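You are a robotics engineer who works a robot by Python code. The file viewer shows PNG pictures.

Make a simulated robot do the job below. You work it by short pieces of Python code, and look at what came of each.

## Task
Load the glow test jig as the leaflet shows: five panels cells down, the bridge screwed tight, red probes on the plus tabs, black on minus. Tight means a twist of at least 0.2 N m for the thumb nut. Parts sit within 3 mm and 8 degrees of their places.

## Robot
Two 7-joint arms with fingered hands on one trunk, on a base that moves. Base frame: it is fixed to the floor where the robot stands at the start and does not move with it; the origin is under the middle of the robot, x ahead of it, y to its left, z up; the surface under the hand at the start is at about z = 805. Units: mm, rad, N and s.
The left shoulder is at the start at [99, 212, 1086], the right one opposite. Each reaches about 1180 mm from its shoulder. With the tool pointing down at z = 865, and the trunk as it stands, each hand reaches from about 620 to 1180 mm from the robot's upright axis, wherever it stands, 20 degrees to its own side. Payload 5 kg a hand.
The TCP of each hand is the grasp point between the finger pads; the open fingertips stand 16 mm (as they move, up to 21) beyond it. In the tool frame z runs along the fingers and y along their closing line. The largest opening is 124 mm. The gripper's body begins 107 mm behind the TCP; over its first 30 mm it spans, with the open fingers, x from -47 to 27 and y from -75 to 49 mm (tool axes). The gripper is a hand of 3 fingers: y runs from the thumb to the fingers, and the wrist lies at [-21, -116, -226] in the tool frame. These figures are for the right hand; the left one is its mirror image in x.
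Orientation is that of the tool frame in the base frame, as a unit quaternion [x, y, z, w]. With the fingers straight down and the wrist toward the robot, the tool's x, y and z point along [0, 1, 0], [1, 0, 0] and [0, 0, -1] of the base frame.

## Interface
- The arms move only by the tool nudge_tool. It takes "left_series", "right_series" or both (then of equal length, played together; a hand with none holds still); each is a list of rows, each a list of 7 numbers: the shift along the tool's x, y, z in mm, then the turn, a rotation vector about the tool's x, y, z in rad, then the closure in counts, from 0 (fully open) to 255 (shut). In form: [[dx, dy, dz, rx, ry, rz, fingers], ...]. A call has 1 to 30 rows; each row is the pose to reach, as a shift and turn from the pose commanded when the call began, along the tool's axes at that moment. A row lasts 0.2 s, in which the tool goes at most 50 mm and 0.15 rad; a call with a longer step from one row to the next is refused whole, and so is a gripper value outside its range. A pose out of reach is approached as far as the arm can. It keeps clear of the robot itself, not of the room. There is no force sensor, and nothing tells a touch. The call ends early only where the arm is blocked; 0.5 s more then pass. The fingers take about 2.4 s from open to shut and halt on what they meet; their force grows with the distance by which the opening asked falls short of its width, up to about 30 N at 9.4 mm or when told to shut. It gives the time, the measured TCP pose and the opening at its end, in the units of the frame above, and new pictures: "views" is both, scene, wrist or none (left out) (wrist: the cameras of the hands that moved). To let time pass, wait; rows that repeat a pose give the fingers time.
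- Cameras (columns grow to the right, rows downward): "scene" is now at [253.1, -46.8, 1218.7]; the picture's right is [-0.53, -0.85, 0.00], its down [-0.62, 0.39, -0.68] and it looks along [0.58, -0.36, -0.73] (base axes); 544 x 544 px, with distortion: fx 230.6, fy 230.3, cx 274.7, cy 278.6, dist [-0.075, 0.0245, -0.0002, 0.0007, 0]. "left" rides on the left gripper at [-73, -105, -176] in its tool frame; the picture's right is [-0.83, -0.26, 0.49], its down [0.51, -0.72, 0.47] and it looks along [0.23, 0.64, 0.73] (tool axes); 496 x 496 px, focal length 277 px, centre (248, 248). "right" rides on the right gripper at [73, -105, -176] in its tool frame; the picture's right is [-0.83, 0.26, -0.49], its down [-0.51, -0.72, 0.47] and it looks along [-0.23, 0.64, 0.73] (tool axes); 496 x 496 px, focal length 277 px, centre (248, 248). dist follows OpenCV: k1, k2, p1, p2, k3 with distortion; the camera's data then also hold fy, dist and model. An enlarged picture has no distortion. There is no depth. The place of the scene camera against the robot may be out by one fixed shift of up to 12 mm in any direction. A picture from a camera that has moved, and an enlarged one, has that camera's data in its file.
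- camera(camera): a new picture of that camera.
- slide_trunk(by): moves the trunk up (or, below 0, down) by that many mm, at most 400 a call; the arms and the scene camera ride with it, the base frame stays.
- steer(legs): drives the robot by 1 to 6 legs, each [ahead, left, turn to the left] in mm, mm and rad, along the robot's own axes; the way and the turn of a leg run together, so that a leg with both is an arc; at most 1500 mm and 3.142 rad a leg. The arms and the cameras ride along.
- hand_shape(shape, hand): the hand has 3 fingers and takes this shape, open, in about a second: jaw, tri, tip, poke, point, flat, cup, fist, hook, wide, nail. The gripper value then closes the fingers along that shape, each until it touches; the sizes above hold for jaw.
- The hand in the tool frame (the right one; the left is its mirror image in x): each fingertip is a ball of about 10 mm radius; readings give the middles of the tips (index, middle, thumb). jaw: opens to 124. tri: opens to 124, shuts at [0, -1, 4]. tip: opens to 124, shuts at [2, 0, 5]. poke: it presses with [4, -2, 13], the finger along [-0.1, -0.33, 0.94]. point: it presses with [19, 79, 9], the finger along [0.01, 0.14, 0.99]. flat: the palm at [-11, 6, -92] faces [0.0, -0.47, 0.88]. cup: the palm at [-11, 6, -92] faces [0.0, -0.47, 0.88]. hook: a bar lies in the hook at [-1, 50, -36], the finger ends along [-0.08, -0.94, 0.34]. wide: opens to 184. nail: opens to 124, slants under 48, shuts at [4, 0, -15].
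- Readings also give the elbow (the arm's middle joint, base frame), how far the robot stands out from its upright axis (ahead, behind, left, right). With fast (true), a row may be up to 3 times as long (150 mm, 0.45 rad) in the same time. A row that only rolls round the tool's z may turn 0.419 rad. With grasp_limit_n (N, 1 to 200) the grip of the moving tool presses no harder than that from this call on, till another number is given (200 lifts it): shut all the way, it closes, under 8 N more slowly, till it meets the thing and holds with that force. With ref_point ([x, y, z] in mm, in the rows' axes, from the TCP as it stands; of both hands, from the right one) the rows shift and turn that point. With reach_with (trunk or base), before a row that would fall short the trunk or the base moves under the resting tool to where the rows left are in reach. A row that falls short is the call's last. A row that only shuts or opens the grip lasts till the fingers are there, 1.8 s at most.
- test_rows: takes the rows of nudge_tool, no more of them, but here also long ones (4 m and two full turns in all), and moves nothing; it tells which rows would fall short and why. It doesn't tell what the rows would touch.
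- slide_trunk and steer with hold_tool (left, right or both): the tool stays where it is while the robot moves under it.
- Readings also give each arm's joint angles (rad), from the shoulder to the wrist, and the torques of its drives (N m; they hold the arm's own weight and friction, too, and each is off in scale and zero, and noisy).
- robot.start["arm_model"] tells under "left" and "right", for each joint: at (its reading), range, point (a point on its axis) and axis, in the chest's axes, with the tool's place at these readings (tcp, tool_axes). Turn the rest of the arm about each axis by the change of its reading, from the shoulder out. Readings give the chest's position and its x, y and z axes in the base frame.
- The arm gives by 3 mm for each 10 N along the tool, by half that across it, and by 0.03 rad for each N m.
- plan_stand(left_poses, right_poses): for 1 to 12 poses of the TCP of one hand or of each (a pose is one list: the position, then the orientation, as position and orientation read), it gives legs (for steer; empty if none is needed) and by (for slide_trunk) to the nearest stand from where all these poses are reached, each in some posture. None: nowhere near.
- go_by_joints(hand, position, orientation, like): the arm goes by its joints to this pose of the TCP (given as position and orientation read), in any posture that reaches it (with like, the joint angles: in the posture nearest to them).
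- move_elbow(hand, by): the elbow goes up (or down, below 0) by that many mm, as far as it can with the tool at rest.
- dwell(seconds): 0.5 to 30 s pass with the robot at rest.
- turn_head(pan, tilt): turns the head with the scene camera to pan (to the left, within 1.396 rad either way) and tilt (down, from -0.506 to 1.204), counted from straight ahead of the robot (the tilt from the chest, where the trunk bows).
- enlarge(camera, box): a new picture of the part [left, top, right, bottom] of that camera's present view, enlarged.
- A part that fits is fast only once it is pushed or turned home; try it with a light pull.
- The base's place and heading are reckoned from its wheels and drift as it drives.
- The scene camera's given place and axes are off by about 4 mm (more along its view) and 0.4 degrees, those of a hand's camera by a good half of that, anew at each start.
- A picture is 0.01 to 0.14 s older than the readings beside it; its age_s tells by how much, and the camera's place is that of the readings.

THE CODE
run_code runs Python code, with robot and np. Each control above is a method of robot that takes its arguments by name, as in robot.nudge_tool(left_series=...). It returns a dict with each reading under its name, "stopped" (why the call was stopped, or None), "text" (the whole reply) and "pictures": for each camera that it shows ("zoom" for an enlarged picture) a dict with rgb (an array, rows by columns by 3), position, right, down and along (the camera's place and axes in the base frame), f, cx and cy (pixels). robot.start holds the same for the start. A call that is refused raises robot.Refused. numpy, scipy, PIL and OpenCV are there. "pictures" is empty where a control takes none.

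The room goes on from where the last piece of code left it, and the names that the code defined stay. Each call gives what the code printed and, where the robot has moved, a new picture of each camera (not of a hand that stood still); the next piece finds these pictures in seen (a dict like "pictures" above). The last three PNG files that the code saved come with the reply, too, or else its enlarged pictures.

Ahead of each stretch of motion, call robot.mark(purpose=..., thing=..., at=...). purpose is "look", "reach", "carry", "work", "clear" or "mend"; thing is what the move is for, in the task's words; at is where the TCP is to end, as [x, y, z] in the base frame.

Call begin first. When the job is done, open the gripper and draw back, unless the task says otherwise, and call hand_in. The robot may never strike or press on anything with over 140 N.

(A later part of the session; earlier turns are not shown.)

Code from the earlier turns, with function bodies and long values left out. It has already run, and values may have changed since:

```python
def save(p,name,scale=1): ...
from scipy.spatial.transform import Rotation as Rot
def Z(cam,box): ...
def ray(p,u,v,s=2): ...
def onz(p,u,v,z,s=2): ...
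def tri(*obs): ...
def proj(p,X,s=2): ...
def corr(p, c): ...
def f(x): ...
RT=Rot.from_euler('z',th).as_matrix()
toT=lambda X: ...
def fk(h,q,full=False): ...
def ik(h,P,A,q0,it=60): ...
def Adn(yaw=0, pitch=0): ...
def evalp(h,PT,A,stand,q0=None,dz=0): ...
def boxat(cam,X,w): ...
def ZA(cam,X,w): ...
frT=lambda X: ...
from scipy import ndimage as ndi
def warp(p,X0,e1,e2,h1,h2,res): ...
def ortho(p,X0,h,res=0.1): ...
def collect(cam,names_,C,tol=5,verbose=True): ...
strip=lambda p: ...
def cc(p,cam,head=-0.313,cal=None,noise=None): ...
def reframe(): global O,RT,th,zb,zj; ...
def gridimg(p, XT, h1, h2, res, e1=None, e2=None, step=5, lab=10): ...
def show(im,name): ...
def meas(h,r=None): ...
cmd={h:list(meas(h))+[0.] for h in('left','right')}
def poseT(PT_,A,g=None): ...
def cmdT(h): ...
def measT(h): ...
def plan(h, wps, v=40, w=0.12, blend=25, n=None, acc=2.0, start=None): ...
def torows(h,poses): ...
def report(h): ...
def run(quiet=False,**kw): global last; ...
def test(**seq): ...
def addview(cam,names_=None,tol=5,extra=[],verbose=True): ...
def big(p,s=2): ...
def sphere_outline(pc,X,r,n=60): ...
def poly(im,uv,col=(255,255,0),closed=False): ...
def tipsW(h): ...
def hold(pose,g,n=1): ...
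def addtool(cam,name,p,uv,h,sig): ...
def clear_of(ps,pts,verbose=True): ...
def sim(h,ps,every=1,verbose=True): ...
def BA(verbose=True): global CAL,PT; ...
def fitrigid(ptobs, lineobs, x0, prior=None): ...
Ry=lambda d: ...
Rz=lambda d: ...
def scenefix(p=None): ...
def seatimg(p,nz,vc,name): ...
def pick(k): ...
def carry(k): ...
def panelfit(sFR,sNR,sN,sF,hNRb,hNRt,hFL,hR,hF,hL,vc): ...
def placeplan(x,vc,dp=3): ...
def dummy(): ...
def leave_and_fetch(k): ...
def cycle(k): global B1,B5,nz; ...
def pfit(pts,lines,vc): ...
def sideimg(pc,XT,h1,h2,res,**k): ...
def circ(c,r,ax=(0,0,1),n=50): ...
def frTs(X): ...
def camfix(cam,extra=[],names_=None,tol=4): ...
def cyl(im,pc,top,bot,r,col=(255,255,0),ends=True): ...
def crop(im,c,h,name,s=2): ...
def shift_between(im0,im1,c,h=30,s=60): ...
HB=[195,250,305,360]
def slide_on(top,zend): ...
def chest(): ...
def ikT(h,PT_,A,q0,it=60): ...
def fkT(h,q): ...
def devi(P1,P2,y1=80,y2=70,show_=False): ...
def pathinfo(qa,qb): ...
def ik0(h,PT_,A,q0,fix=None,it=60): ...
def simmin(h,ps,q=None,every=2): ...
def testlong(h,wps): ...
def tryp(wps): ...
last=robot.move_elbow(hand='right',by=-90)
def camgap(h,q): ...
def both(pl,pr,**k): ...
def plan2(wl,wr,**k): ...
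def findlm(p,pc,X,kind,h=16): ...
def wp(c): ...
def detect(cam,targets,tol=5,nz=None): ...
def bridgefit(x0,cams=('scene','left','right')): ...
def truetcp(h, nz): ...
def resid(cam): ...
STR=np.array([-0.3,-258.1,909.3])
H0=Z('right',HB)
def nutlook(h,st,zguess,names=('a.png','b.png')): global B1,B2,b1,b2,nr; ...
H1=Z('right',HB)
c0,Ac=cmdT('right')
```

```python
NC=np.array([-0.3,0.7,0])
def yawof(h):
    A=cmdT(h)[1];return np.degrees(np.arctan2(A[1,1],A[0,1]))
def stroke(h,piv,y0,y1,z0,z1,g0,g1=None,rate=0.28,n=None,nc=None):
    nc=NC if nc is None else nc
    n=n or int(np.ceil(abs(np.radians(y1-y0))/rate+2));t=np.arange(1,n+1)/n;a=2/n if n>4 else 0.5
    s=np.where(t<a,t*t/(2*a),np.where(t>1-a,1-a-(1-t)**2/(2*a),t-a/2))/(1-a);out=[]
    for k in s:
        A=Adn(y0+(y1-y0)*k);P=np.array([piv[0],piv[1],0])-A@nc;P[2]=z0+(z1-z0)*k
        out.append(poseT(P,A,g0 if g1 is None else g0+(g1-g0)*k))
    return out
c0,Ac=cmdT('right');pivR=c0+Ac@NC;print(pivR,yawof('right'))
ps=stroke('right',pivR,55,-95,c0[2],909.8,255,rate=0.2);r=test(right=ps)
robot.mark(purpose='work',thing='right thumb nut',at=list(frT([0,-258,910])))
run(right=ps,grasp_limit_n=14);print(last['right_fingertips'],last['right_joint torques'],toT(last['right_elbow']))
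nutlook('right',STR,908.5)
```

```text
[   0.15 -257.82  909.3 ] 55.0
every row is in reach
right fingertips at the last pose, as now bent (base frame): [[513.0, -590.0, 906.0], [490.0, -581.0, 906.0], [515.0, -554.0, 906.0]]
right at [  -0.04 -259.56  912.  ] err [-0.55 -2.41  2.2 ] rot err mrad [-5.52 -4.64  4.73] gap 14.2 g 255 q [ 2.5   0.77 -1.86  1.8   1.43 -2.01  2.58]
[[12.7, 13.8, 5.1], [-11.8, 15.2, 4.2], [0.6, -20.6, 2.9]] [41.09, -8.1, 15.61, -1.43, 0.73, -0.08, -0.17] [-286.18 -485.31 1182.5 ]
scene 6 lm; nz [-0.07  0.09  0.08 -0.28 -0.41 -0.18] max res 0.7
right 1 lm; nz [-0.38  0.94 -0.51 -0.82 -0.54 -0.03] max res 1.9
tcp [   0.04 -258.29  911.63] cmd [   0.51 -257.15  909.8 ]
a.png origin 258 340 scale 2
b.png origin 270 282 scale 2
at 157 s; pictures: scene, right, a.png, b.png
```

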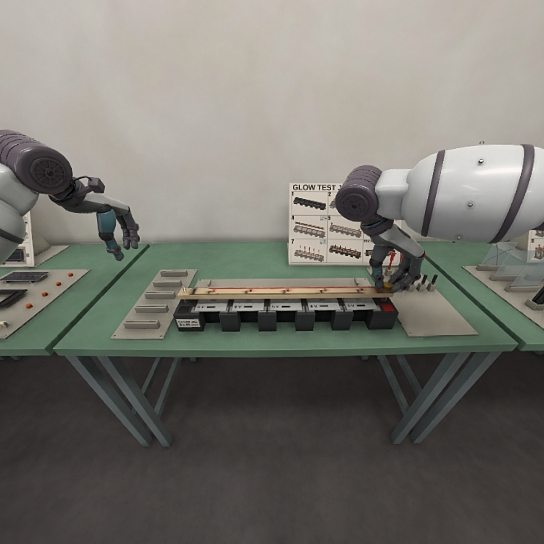

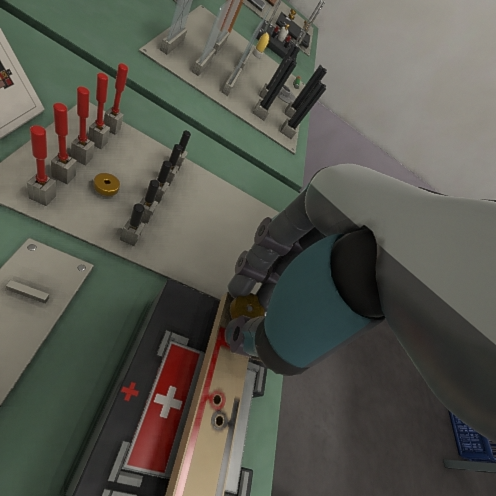

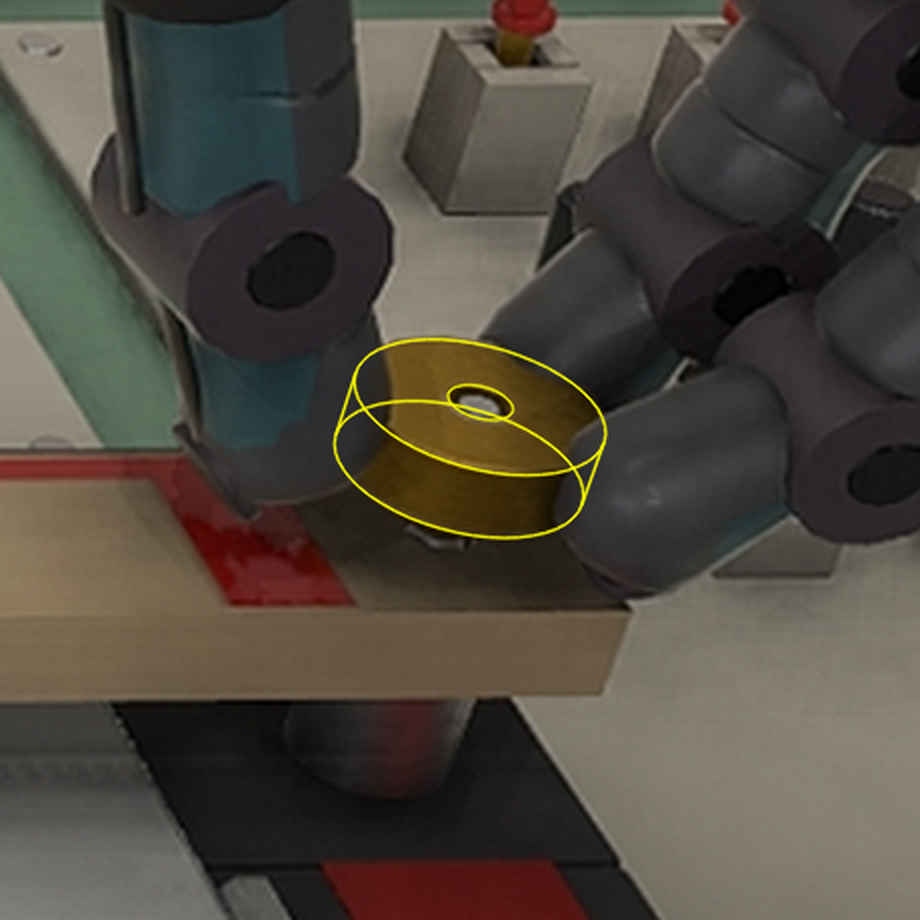

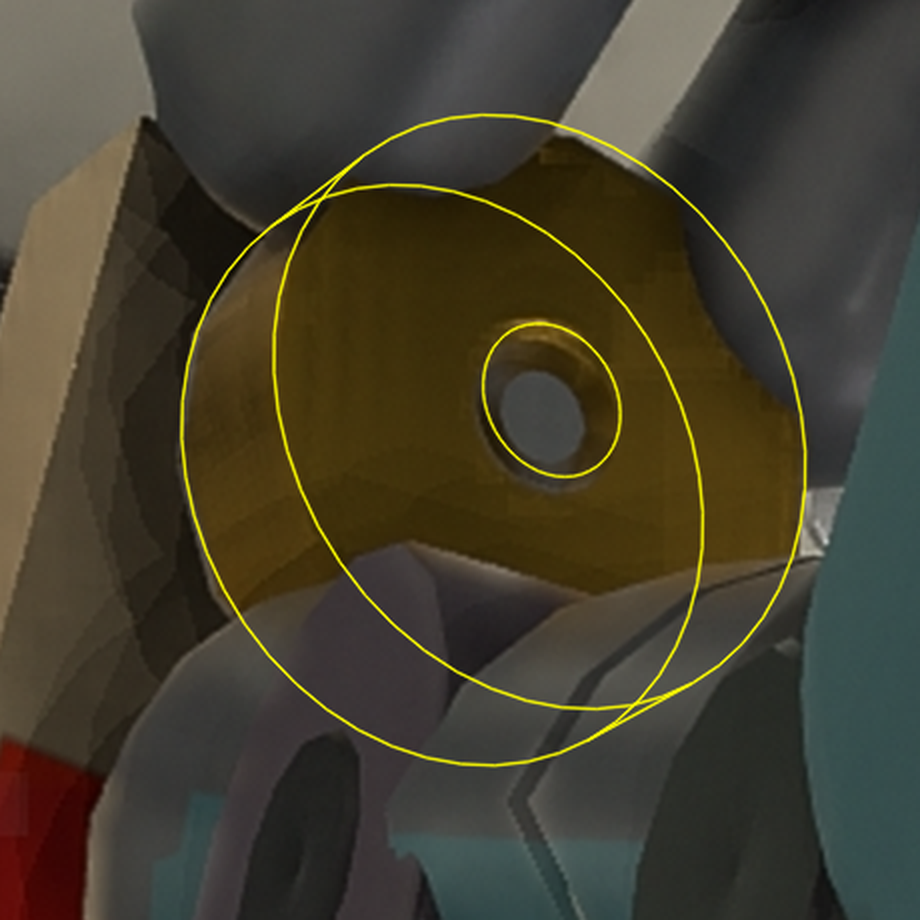

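```python
def nutz(st,zg,ns=None):
    # height of the nut's top from the gold outline's lower edge and hole, scene camera
    p=ZA('scene',frT([st[0],st[1],zg-4]),91);ns=camfix('scene') if ns is None else ns;pc=cc(p,'scene',noise=ns)
    return p,pc
pivR=np.array([-0.1,-258.0,0])
def back(h,piv,y0,y1,z0,zb_,z1,g=180):
    a=stroke(h,piv,y0,y1,0,0,g,rate=0.34);n=len(a);out=[]
    for i,(P,A,_) in enumerate(a):
        z=z0+(zb_-z0)*min(1,(i+1)/2) if i<n-3 else zb_+(z1-zb_)*(i-(n-4))/3
        out.append((np.array([P[0],P[1],z]),A,g))
    return out
Y0,Y1=165,-85
b=back('right',pivR,-95,Y0,911,914,910.8);print(len(b))
try: test(right=b)
except robot.Refused as e: print('refused',e)
testlong('right',[b[i] for i in range(0,len(b),2)]+[b[-1]]+stroke('right',pivR,Y0,Y1,910.8,910.2,255)[::2])
```

```text
16
right hand would fall short: row 11, 12, 13, 14, 15, 16 (row 11: joint 3, 7 at its end (1 is at the shoulder); short by 2.0 mm and 2.286 rad; another posture of the arm reaches the last pose; with reach_with the robot looks for a place from which the rows are in reach)
right fingertips at the last pose, as now bent (base frame): [[489.0, -577.0, 906.0], [501.0, -556.0, 907.0], [523.0, -586.0, 908.0]]
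right hand would fall short: row 6, 7, 8, 9, 10, 11, 12, 13 (row 6: joint 3, 7 at its end (1 is at the shoulder); short by 1.0 mm and 2.269 rad; another posture of the arm reaches the last pose; with reach_with the robot looks for a place from which the rows are in reach)
at 157 s; pictures: scene
```

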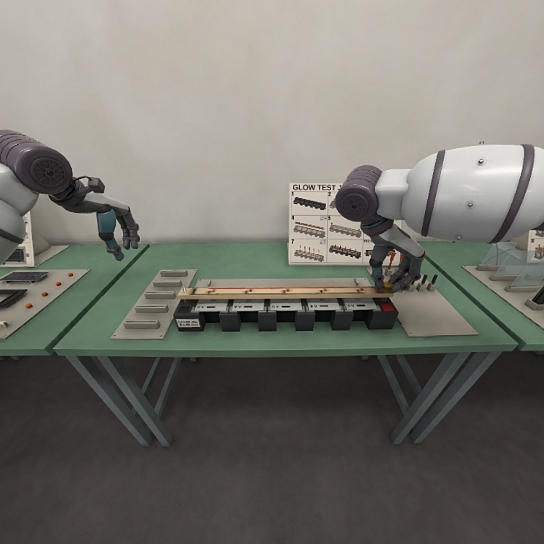

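```python
def torows(h,poses):
    P0_,A0,_=cmd[h];rows=[];prev=np.zeros(3)
    for P,A,g in poses:
        r=Rot.from_matrix(A0.T@A).as_rotvec();n=np.linalg.norm(r)
        if n>1e-6:
            r=min((r/n*(n+2*np.pi*k) for k in(-1,0,1)),key=lambda v:np.linalg.norm(v-prev))
        prev=r;rows.append([float(a) for a in np.r_[A0.T@(P-P0_),r,np.clip(round(g),0,255)]])
    return rows
print(np.array(torows('right',b)).round(2))
test(right=b)
testlong('right',[b[i] for i in range(0,len(b),2)]+[b[-1]]+stroke('right',pivR,Y0,Y1,910.8,910.2,255)[::2])
```

```text
[[ -0.29   0.18  -2.7    0.     0.    -0.08 180.  ]
 [ -0.47   0.14  -4.2    0.     0.    -0.32 180.  ]
 [ -0.71   0.16  -4.2    0.     0.    -0.65 180.  ]
 [ -0.94   0.26  -4.2    0.     0.    -0.97 180.  ]
 [ -1.12   0.42  -4.2    0.     0.    -1.3  180.  ]
 [ -1.24   0.64  -4.2   -0.    -0.    -1.62 180.  ]
 [ -1.29   0.88  -4.2   -0.    -0.    -1.94 180.  ]
 [ -1.26   1.12  -4.2   -0.    -0.    -2.27 180.  ]
 [ -1.15   1.34  -4.2   -0.    -0.    -2.59 180.  ]
 [ -0.98   1.52  -4.2   -0.    -0.    -2.92 180.  ]
 [ -0.76   1.63  -4.2   -0.    -0.    -3.24 180.  ]
 [ -0.52   1.66  -4.2   -0.    -0.    -3.57 180.  ]
 [ -0.27   1.62  -4.2   -0.    -0.    -3.89 180.  ]
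 [ -0.06   1.5   -3.13  -0.    -0.    -4.21 180.  ]
 [  0.07   1.37  -2.07  -0.    -0.    -4.46 180.  ]
 [  0.11   1.32  -1.    -0.    -0.    -4.54 180.  ]]
every row is in reach
right fingertips at the last pose, as now bent (base frame): [[489.0, -577.0, 906.0], [501.0, -556.0, 907.0], [523.0, -586.0, 908.0]]
every row is in reach
at 157 s; pictures: scene
```

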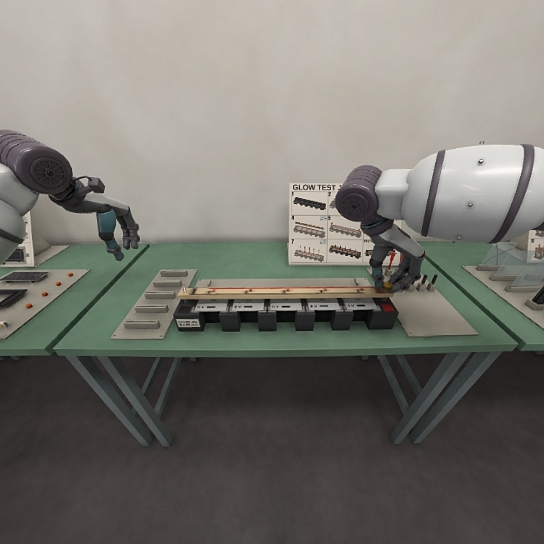

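```python
def cycle_nut(h,piv,Y0,Y1,zg,lim=14,rate=0.28,dz=-0.5,verbose=True):
    y=yawof(h);z=cmdT(h)[0][2]
    if abs(y-Y1)>180: y+=360*np.sign(Y1-y)
    b=back(h,piv,y,Y0,z,zg+3.2,zg)
    if not run(**{h:hold(cmd[h],180,1)+b+hold(b[-1],255,2)},grasp_limit_n=lim,quiet=not verbose): return False
    if verbose: print(last[h+'_fingertips'],toT(last[h+'_elbow']))
    if last[h+'_finger_gap']<8: print('no grip',last[h+'_finger_gap']);return False
    ok=run(**{h:stroke(h,piv,Y0,Y1,zg,zg+dz,255,rate=rate)},grasp_limit_n=lim,quiet=not verbose)
    if verbose: print(last[h+'_fingertips'],last[h+'_joint torques'],last['time'])
    return ok
cycle_nut('right',pivR,165,-85,910.8)
nutlook('right',STR,907.8)
```

```text
Traceback (most recent call last):
  File "code82", line 12, in <module>
    cycle_nut('right',pivR,165,-85,910.8)
    ~~~~~~~~~^^^^^^^^^^^^^^^^^^^^^^^^^^^^
  File "code82", line 6, in cycle_nut
    if not run(**{h:hold(cmd[h],180,1)+b+hold(b[-1],255,2)},grasp_limit_n=lim,quiet=not verbose): return False
           ~~~^^^^^^^^^^^^^^^^^^^^^^^^^^^^^^^^^^^^^^^^^^^^^^^^^^^^^^^^^^^^^^^^^^^^^^^^^^^^^^^^^^
  File "code12", line 41, in run
    last=robot.nudge_tool(**{h+'_series':torows(h,s[i:i+30]) for h,s in seq.items()},**kw)
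Refused: row 3 steps farther than a row can; nothing moved
at 157 s; pictures: scene
```

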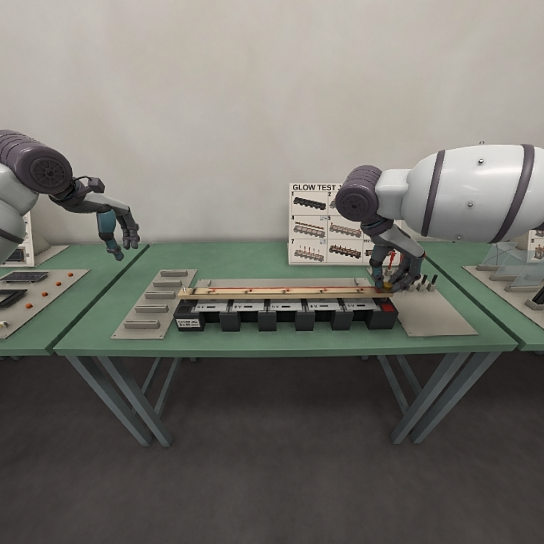

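```python
def back(h,piv,y0,y1,z0,zb_,z1,g=180):
    a=stroke(h,piv,y0,y1,0,0,g,rate=0.34);n=len(a);out=[]
    for i,(P,A,_) in enumerate(a):
        z=zb_ if i<n-3 else (z1 if i==n-1 else zb_-0.5*(i-(n-4)))
        out.append((np.array([P[0],P[1],z]),A,g))
    return out
cycle_nut('right',pivR,165,-85,910.8)
nutlook('right',STR,907.8)
```

```text
right at [  -0.79 -258.54  911.8 ] err [-1.29 -0.07  1.  ] rot err mrad [-1.51  4.21 -2.21] gap 15.9 g 255 q [ 2.38  0.75 -1.74  1.35  2.21 -1.97 -2.2 ]
[[12.0, 18.3, 5.1], [-12.2, 15.9, 4.3], [-0.2, -20.2, 3.6]] [-274.14 -476.97 1145.4 ]
right at [  -1.89 -256.06  910.3 ] err [-2.03  1.22  0.  ] rot err mrad [ 1.96  0.39 -3.74] gap 16.1 g 255 q [ 2.58  0.78 -1.96  1.85  1.4  -1.9   2.45]
[[12.0, 18.3, 5.1], [-12.8, 16.1, 4.5], [-0.7, -17.8, 3.3]] [40.71, -7.34, 16.77, -4.43, -1.05, 0.25, 0.09] 167.7
scene 6 lm; nz [-0.08  0.08 -0.28 -0.37 -0.4   0.01] max res 0.6
right 1 lm; nz [-1.66  0.1  -0.3  -0.24 -0.79  0.18] max res 3.3
tcp [  -0.45 -255.14  909.56] cmd [   0.14 -257.28  910.3 ]
a.png origin 260 343 scale 2
b.png origin 279 296 scale 2
at 168 s; pictures: scene, right, a.png, b.png
```

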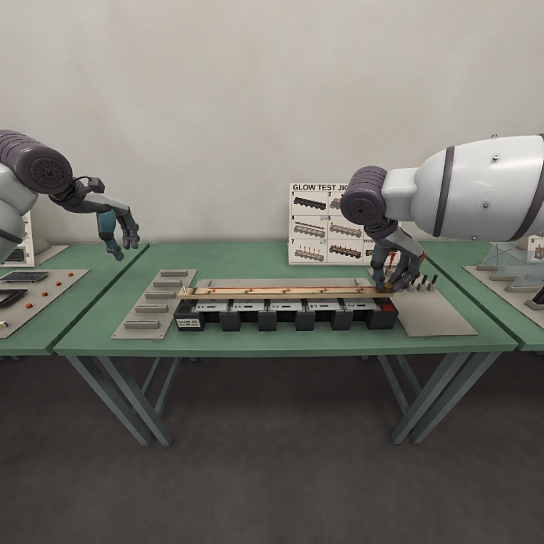

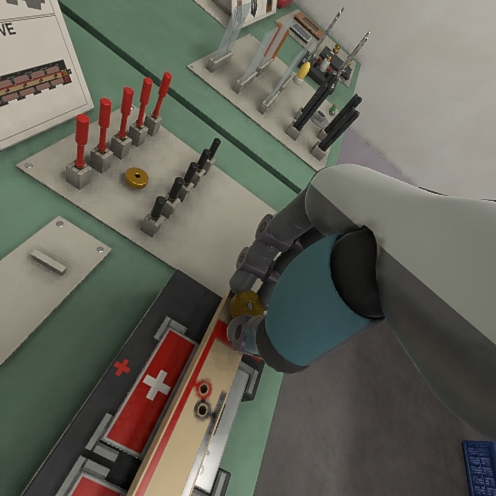

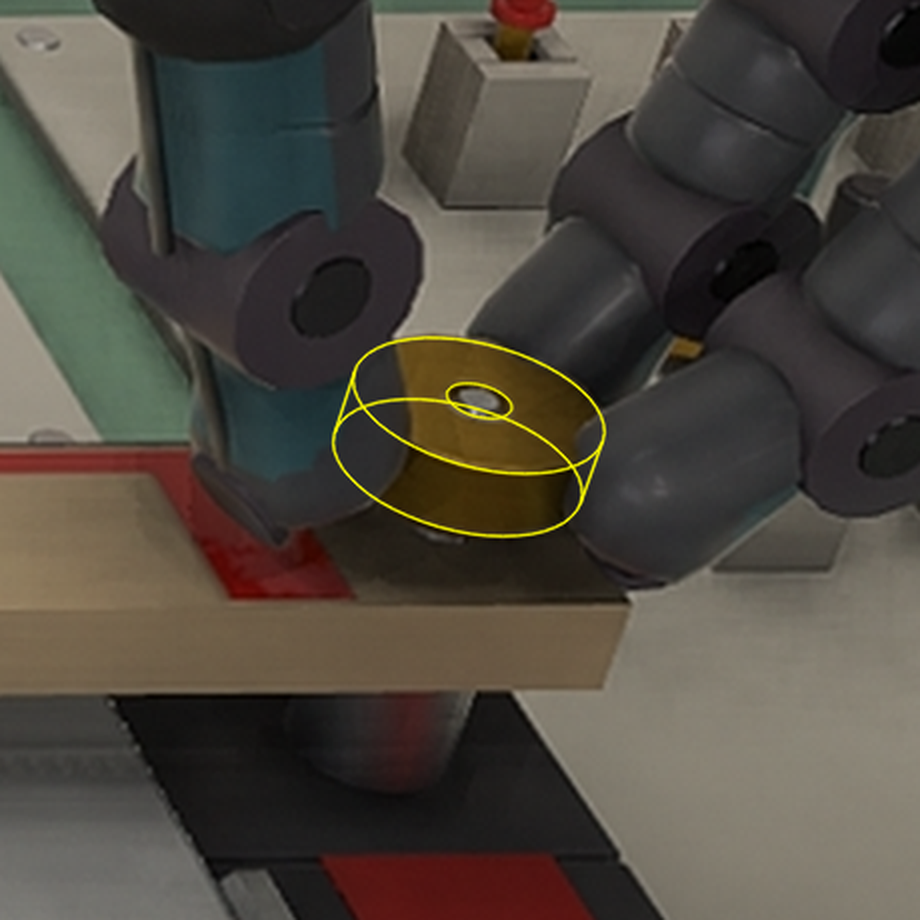

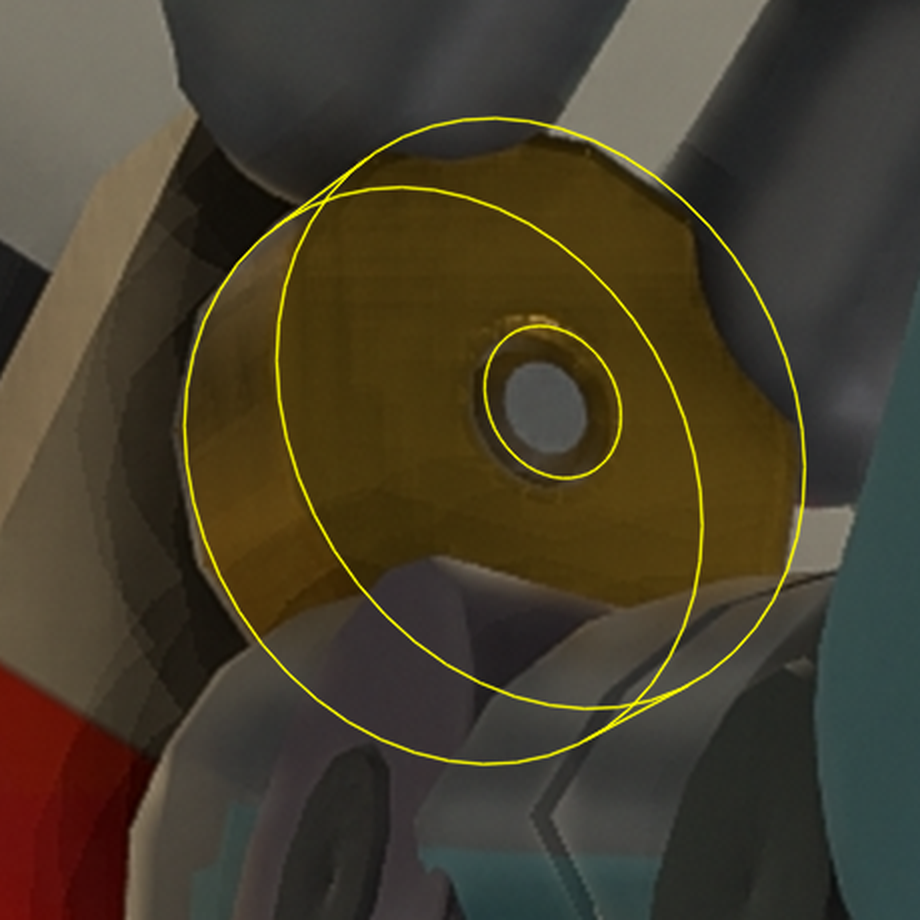

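```python
def nutbottom(st,p=None):
    p=p or ZA('scene',frT([st[0],st[1],902]),91);pc=cc(p,'scene',noise=np.array([-0.06,0.08,-0.12,-0.00033,-0.0005,-0.00008]))
    d=toT(pc['position'])-st;d[2]=0;d/=np.linalg.norm(d);zs=np.arange(886,912,0.05);out=[]
    for ang in(-20,-10,0,10,20):
        dd=Rz(ang)@d;X=frTs(np.c_[np.tile(st[:2]+12.7*dd[:2],(len(zs),1)),zs]);uv=proj(pc,X,1)-0.5
        c=np.stack([ndi.map_coordinates(p['rgb'][...,k].astype(float),[uv[:,1],uv[:,0]],order=1) for k in range(3)],1)
        s=ndi.gaussian_filter1d((c[:,0]-c[:,2])/(c[:,0]+5)*(c[:,1]>0.5*c[:,0]),3);i=np.argmax(s>0.6)
        if s[i]>0.6: out.append(zs[i])
    return round(float(np.median(out)),2) if out else None
print(nutbottom(STR))
for k in range(3):
    if not cycle_nut('right',pivR,165,-85,910.6,dz=-0.2): break
    print('nut bottom',nutbottom(STR))
nutlook('right',STR,905.7)
```

```text
898.4
right at [   0.23 -258.11  911.1 ] err [-0.27  0.36  0.5 ] rot err mrad [1.38 1.45 0.51] gap 18.5 g 255 q [ 2.37  0.75 -1.74  1.35  2.21 -1.97 -2.2 ]
[[13.0, 16.5, 5.3], [-13.3, 17.3, 4.6], [-0.1, -20.4, 2.9]] [-268.05 -479.96 1140.8 ]
right at [  -1.35 -258.41  910.2 ] err [-1.49 -1.13 -0.2 ] rot err mrad [ 1.96  0.39 -3.74] gap 17.2 g 255 q [ 2.6   0.78 -1.96  1.85  1.41 -1.9   2.45]
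[[12.4, 15.0, 5.7], [-12.5, 15.9, 4.6], [0.5, -18.8, 2.4]] [40.7, -6.91, 15.75, -4.04, -0.84, -0.3, 0.01] 178.3
nut bottom 897.55
right at [   0.24 -259.47  909.8 ] err [-0.25 -1.   -0.8 ] rot err mrad [ 4.14  4.34 -3.96] gap 15.2 g 255 q [ 2.38  0.76 -1.74  1.35  2.21 -1.97 -2.2 ]
[[12.9, 16.1, 5.9], [-13.4, 14.4, 4.8], [-0.5, -19.0, 2.9]] [-272.5 -481.8 1139.8]
right at [  -1.76 -258.12  909.9 ] err [-1.9  -0.84 -0.5 ] rot err mrad [-3.14 -4.71  0.24] gap 13.3 g 255 q [ 2.6   0.78 -1.97  1.86  1.4  -1.9   2.45]
[[12.9, 16.1, 5.9], [-13.4, 14.4, 4.8], [-0.7, -18.8, 4.0]] [40.85, -6.17, 15.7, -4.55, -1.38, 0.68, 0.14] 188.6
nut bottom 896.8
right at [  -1.11 -258.85  911.1 ] err [-1.61 -0.38  0.5 ] rot err mrad [ 0.    0.   -6.68] gap 12.4 g 255 q [ 2.38  0.76 -1.75  1.35  2.22 -1.96 -2.2 ]
[[13.1, 13.9, 6.6], [-12.5, 13.2, 4.6], [-0.4, -21.0, 3.4]] [-276.88 -480.57 1142.9 ]
right at [  -1.93 -258.9   908.8 ] err [-2.07 -1.63 -1.6 ] rot err mrad [-1.96 -0.39 -3.74] gap 14.2 g 255 q [ 2.59  0.78 -1.97  1.85  1.4  -1.9   2.45]
[[12.8, 13.9, 5.9], [-12.9, 13.5, 4.7], [0.5, -19.6, 1.8]] [41.04, -8.05, 16.32, -3.32, -0.59, 0.39, 0.09] 199.1
nut bottom 895.9
scene 6 lm; nz [-0.04  0.09 -0.05 -0.32 -0.41 -0.11] max res 0.7
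right 1 lm; nz [-1.62  0.67 -0.65 -0.74 -0.9   0.03] max res 3.2
tcp [  -0.82 -257.3   908.03] cmd [   0.14 -257.28  910.4 ]
a.png origin 255 339 scale 2
b.png origin 285 285 scale 2
at 199 s; pictures: scene, a.png, b.png
```

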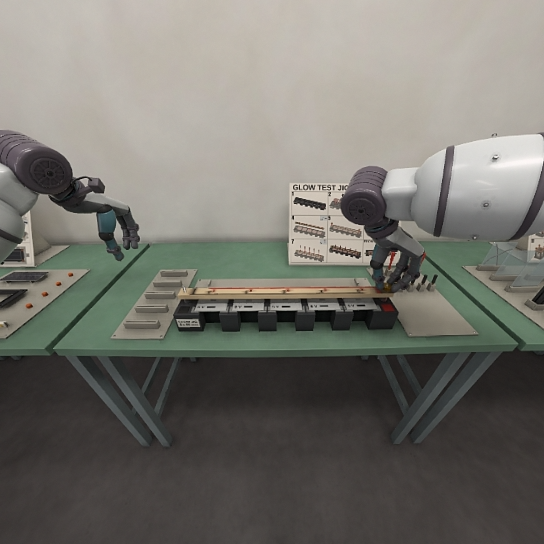

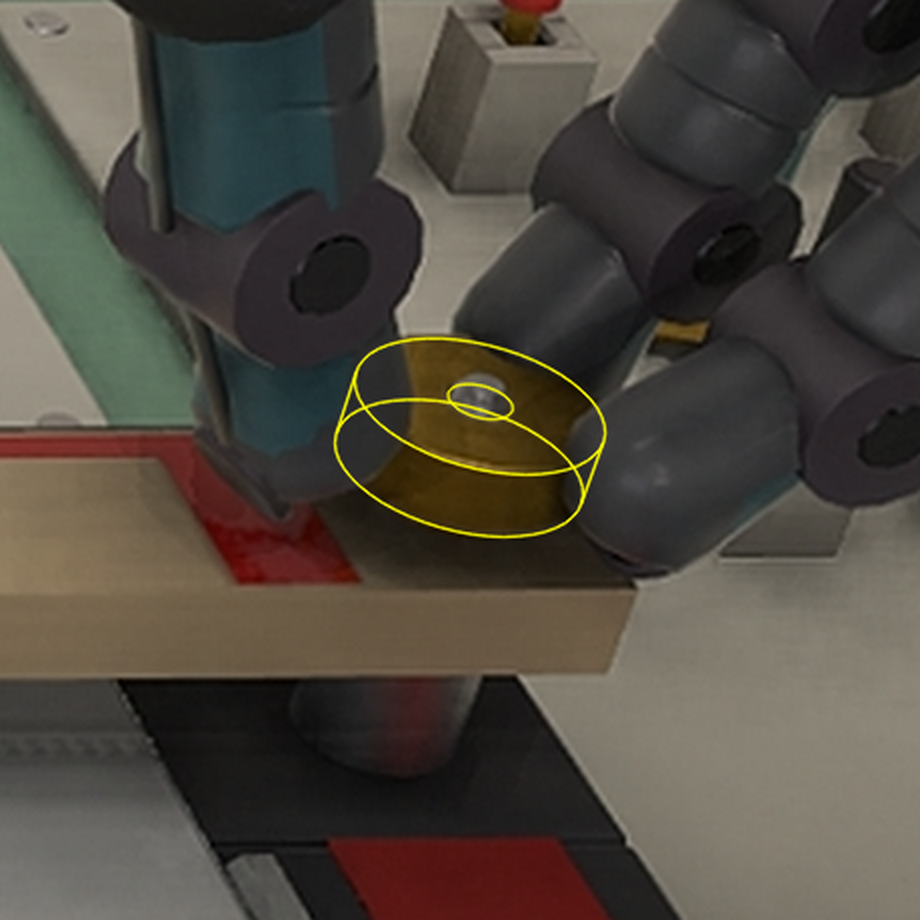

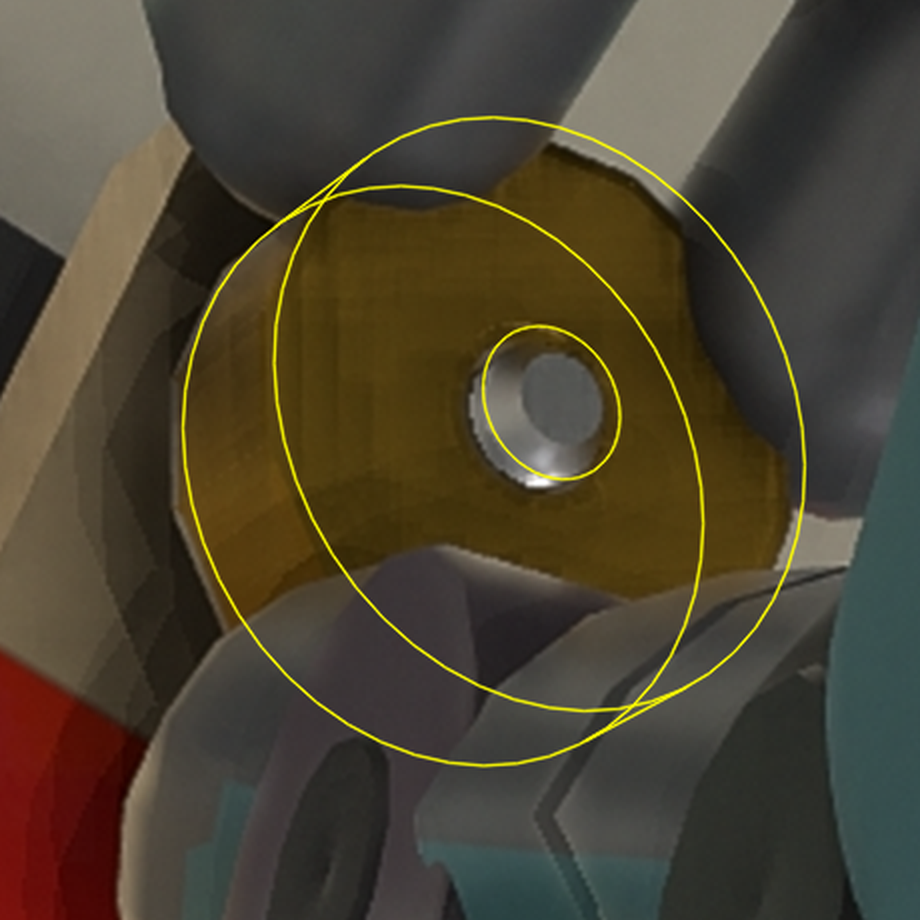

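```python
for k in range(2):
    if not cycle_nut('right',pivR,165,-85,909.9,dz=-0.2): break
    print('nut bottom',nutbottom(STR))
nutlook('right',STR,904.2)
```

```text
right at [   0.87 -257.49  909.6 ] err [ 0.37  0.98 -0.3 ] rot err mrad [-1.38 -1.45  2.26] gap 17.0 g 255 q [ 2.38  0.75 -1.74  1.35  2.21 -1.96 -2.2 ]
[[12.4, 18.2, 4.9], [-12.3, 16.0, 3.1], [0.6, -19.4, 3.6]] [-270.19 -479.17 1140.6 ]
right at [  -3.55 -257.11  910.9 ] err [-3.69  0.17  1.2 ] rot err mrad [-1.57 -2.35  0.24] gap 16.2 g 255 q [ 2.58  0.79 -1.95  1.86  1.39 -1.91  2.45]
[[12.3, 20.0, 5.9], [-12.7, 15.5, 3.8], [-0.7, -18.2, 2.6]] [42.99, -7.17, 16.03, -6.08, -2.37, 0.57, 0.39] 209.9
nut bottom 895.35
right at [  -1.43 -257.17  909.  ] err [-1.93  1.3  -0.9 ] rot err mrad [ 2.89 -2.76 -2.21] gap 16.6 g 255 q [ 2.37  0.76 -1.72  1.35  2.2  -1.97 -2.2 ]
[[12.9, 17.3, 5.3], [-13.3, 14.0, 4.6], [0.1, -20.3, 2.7]] [-273.35 -478.81 1137.2 ]
right at [   0.43 -257.1   910.6 ] err [0.3  0.17 0.9 ] rot err mrad [ 2.75 -3.53  6.2 ] gap 15.1 g 255 q [ 2.57  0.79 -1.94  1.85  1.38 -1.91  2.44]
[[11.8, 12.8, 3.8], [-13.8, 17.2, 6.7], [3.0, -18.5, 3.5]] [37.42, -4.61, 11.92, -1.91, 0.98, -1.38, -0.14] 220.6
nut bottom 894.75
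scene 6 lm; nz [-0.07  0.04 -0.15 -0.2  -0.36  0.  ] max res 0.3
right 1 lm; nz [-0.99  1.53 -0.7  -0.92 -0.86 -0.02] max res 3.1
tcp [   0.52 -255.07  909.76] cmd [   0.14 -257.28  909.7 ]
a.png origin 255 343 scale 2
b.png origin 272 277 scale 2
at 221 s; pictures: scene, a.png, b.png
```

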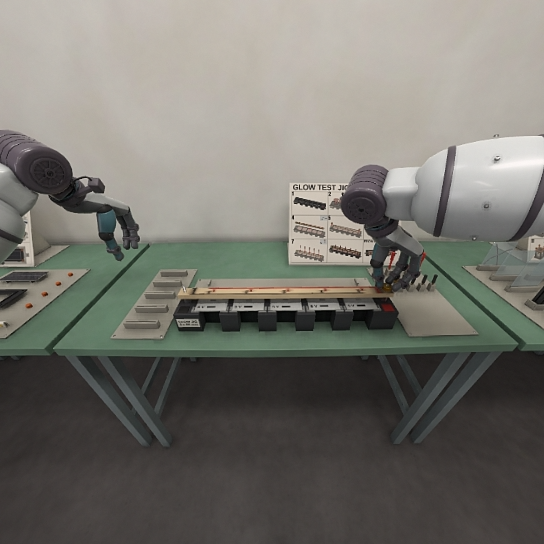

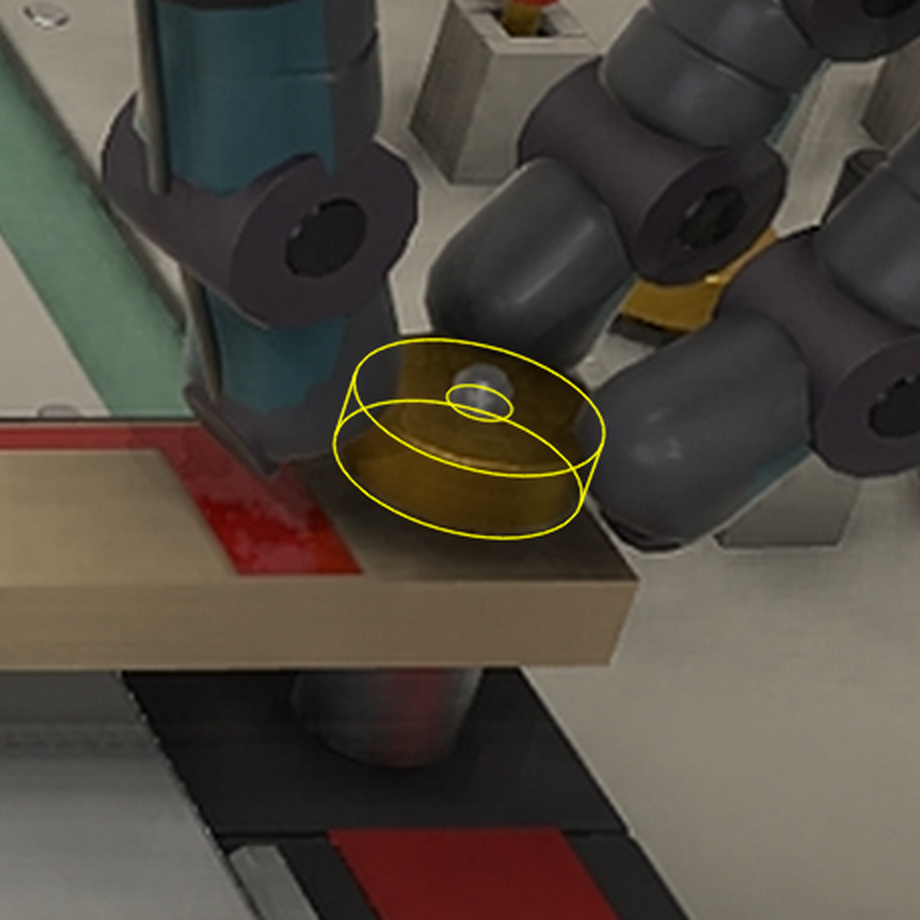

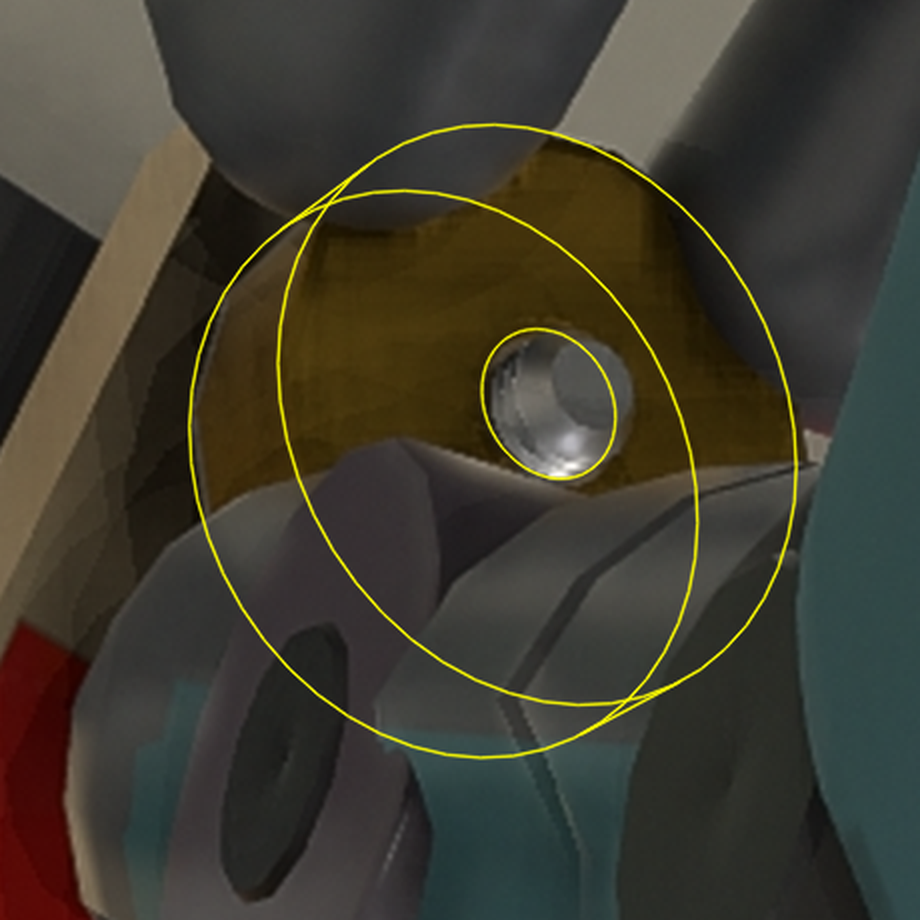

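```python
def jac(h,q):
    cp,cA=chest();p,a,pts,axs=fk(h,np.array(q),True);B=RT.T@cA
    return np.vstack([B@np.cross(axs,p-pts).T/1000,B@axs.T])
def wrench(h,q,dt):
    J=jac(h,q);sg=np.array([0.6,0.6,0.6,0.4,0.15,0.15,0.06])
    M=J.T/sg[:,None];w=np.linalg.lstsq(M,np.array(dt)/sg,rcond=None)[0];return w,np.sqrt(np.diag(np.linalg.inv(M.T@M)))
TQ=np.array([[40.71,-7.34,16.77,-4.43,-1.05,0.25,0.09],[40.7,-6.91,15.75,-4.04,-0.84,-0.3,0.01],[40.85,-6.17,15.7,-4.55,-1.38,0.68,0.14],[41.04,-8.05,16.32,-3.32,-0.59,0.39,0.09],[42.99,-7.17,16.03,-6.08,-2.37,0.57,0.39],[37.42,-4.61,11.92,-1.91,0.98,-1.38,-0.14]])
for t in TQ: print(*wrench('right',last['right_joint angles'],t-TQ[:4].mean(0)))
p=ZA('scene',frT([158,-379,812]),91);save(p,'a.png',2)
p=ZA('right',frT([158,-379,812]),83);save(p,'b.png',2)
```

```text
[ 1.31  0.54  0.37 -0.11  0.25 -0.13] [1.4  1.07 0.81 0.29 0.33 0.21]
[-0.63 -0.28  0.36 -0.28  0.23 -0.13] [1.4  1.07 0.81 0.29 0.33 0.21]
[ 0.57 -2.12 -0.99  0.46 -0.41  0.32] [1.4  1.07 0.81 0.29 0.33 0.21]
[-1.25  1.86  0.26 -0.06 -0.07 -0.06] [1.4  1.07 0.81 0.29 0.33 0.21]
[ 5.28 -1.06  0.97 -0.23 -0.03 -0.05] [1.4  1.07 0.81 0.29 0.33 0.21]
[-9.37 -3.01 -3.62  0.07 -0.06 -0.21] [1.4  1.07 0.81 0.29 0.33 0.21]
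at 221 s; pictures: a.png, b.png
```

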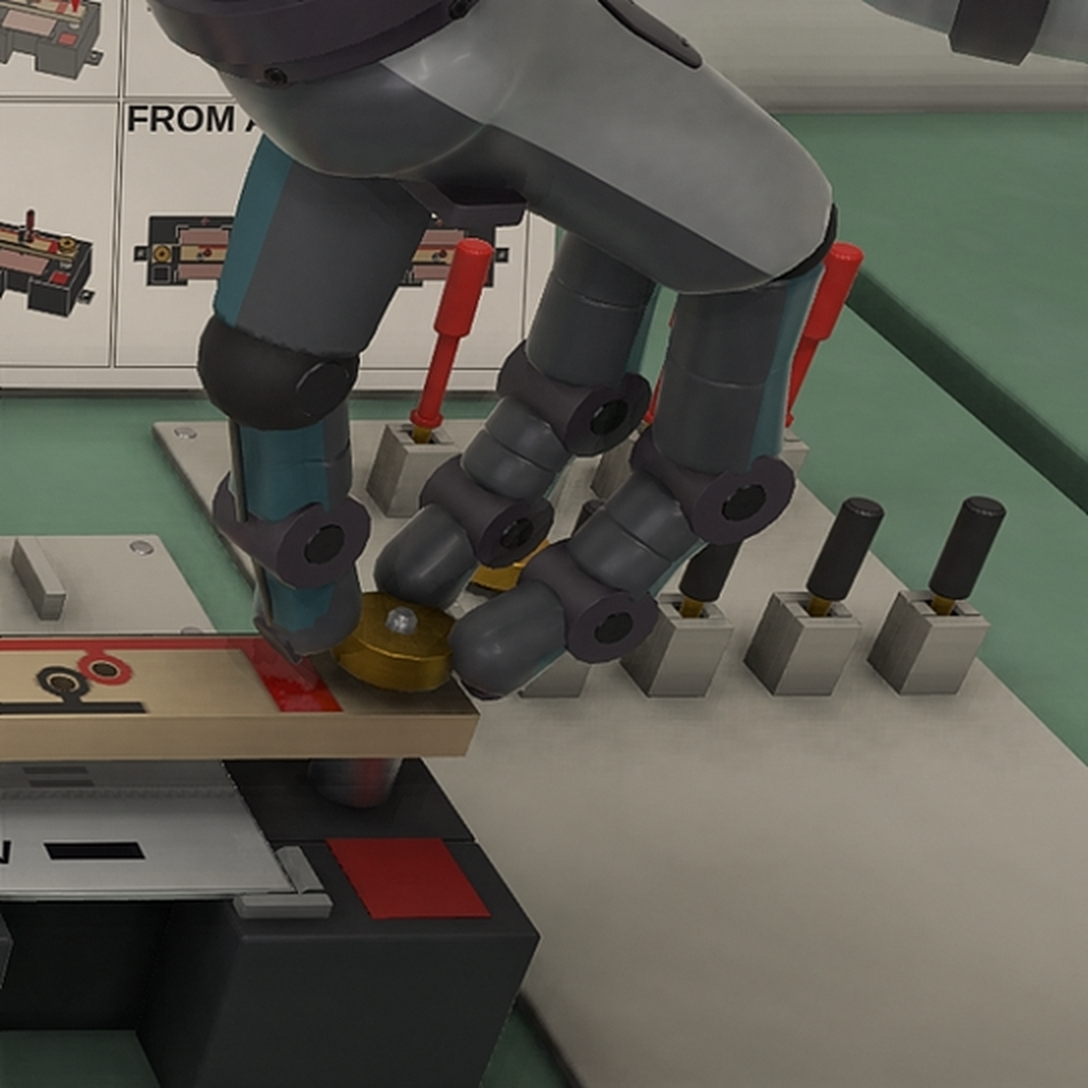

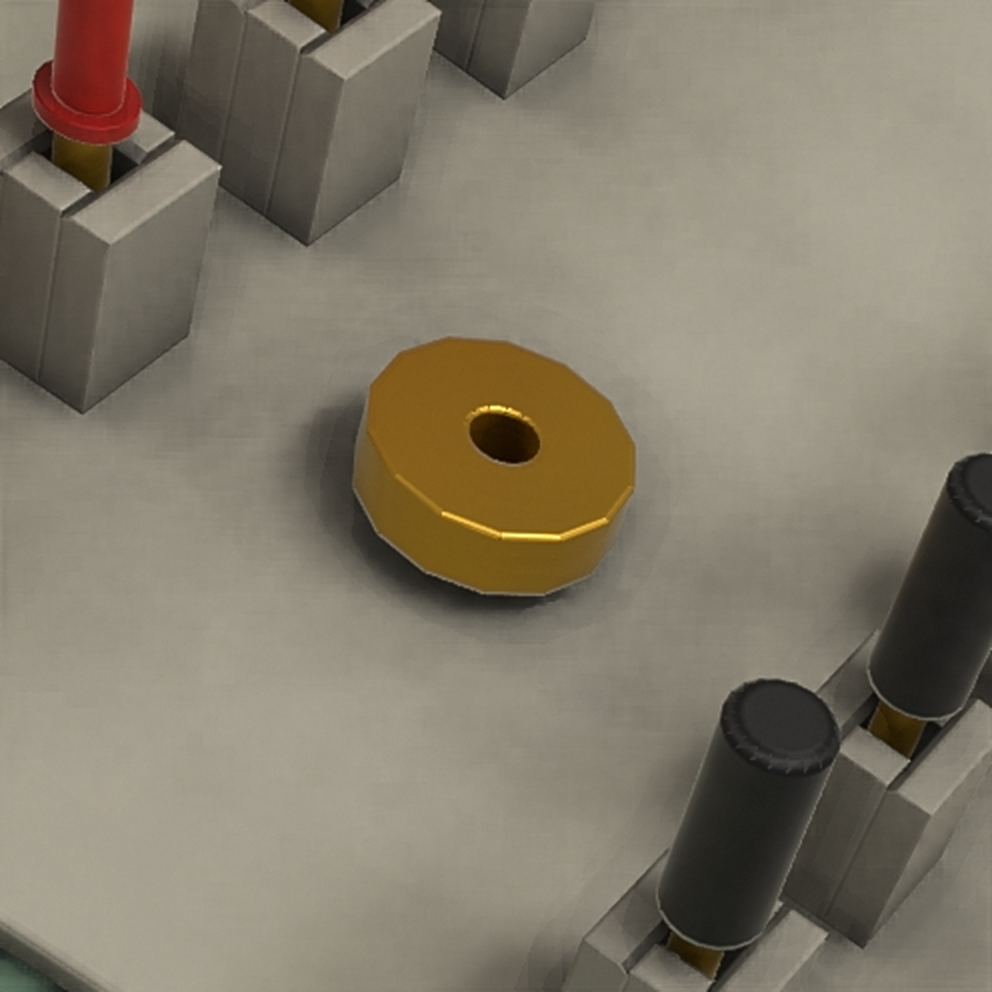

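```python
def nutortho(h,st,zt,name=None):
    p=ZA(h,frT([st[0],st[1],zt]),83);pc=cc(p,h);im,G,ok=ortho(pc,frT([st[0],st[1],zt]),18,0.06)
    im=np.clip(255*(im/255.)**0.6,0,255).astype(np.uint8);return im
def readings(h,n=3):
    global last
    T=[];E=[]
    for i in range(n):
        last=robot.dwell(seconds=0.5) if i else last
        T.append(last[h+'_joint torques']);E.append(Rot.from_matrix(measT(h)[1]@cmdT(h)[1].T).as_rotvec()*1e3)
    return np.array(T),np.array(E)
b=back('right',pivR,-85,8,909.7,913,912.5)
b=b+[(b[-1][0]+[0,0,-3],b[-1][1],180),(b[-1][0]+[0,0,-6],b[-1][1],180)]
run(right=hold(cmd['right'],180,1)+b+hold(b[-1],255,2),grasp_limit_n=200);print(last['right_fingertips'],last['right_joint torques'])
i0=nutortho('right',STR,904.6)
run(right=stroke('right',pivR,8,-32,906.5,906.5,255,rate=0.09));print(last['right_fingertips'],last['right_joint torques'])
i1=nutortho('right',STR,904.6);show(np.hstack([i0,i1]),'a.png');print(nutbottom(STR))
p=ZA('scene',frT([0,-258,905]),91);save(p,'b.png',2)
r=robot.camera(camera='scene');print([k for k in r],r.get('right_joint torques'))
```

```text
right at [  -0.94 -258.38  906.3 ] err [-0.11 -0.58 -0.2 ] rot err mrad [-4.45  0.44 -3.02] gap 18.6 g 255 q [ 2.61  1.16 -1.94  2.05  1.23 -1.03  0.86]
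[[11.5, 18.1, 5.0], [-11.8, 17.2, 4.1], [-0.2, -20.1, 2.8]] [31.1, -8.34, 15.73, -1.62, -0.06, 0.71, -0.07]
right at [  -0.45 -252.35  907.3 ] err [0.09 5.03 0.8 ] rot err mrad [ -1.41 -11.22  16.93] gap 14.7 g 255 q [ 2.62  1.01 -1.96  2.08  1.08 -1.45  1.64]
[[11.8, 7.7, 1.9], [-9.9, 25.0, 6.9], [0.3, -15.7, 2.9]] [33.08, -2.06, 11.26, -5.7, -0.64, -3.48, -0.11]
895.95
['stopped', 'text', 'taken', 'pictures'] None
at 228 s; pictures: scene, right, a.png, b.png
```

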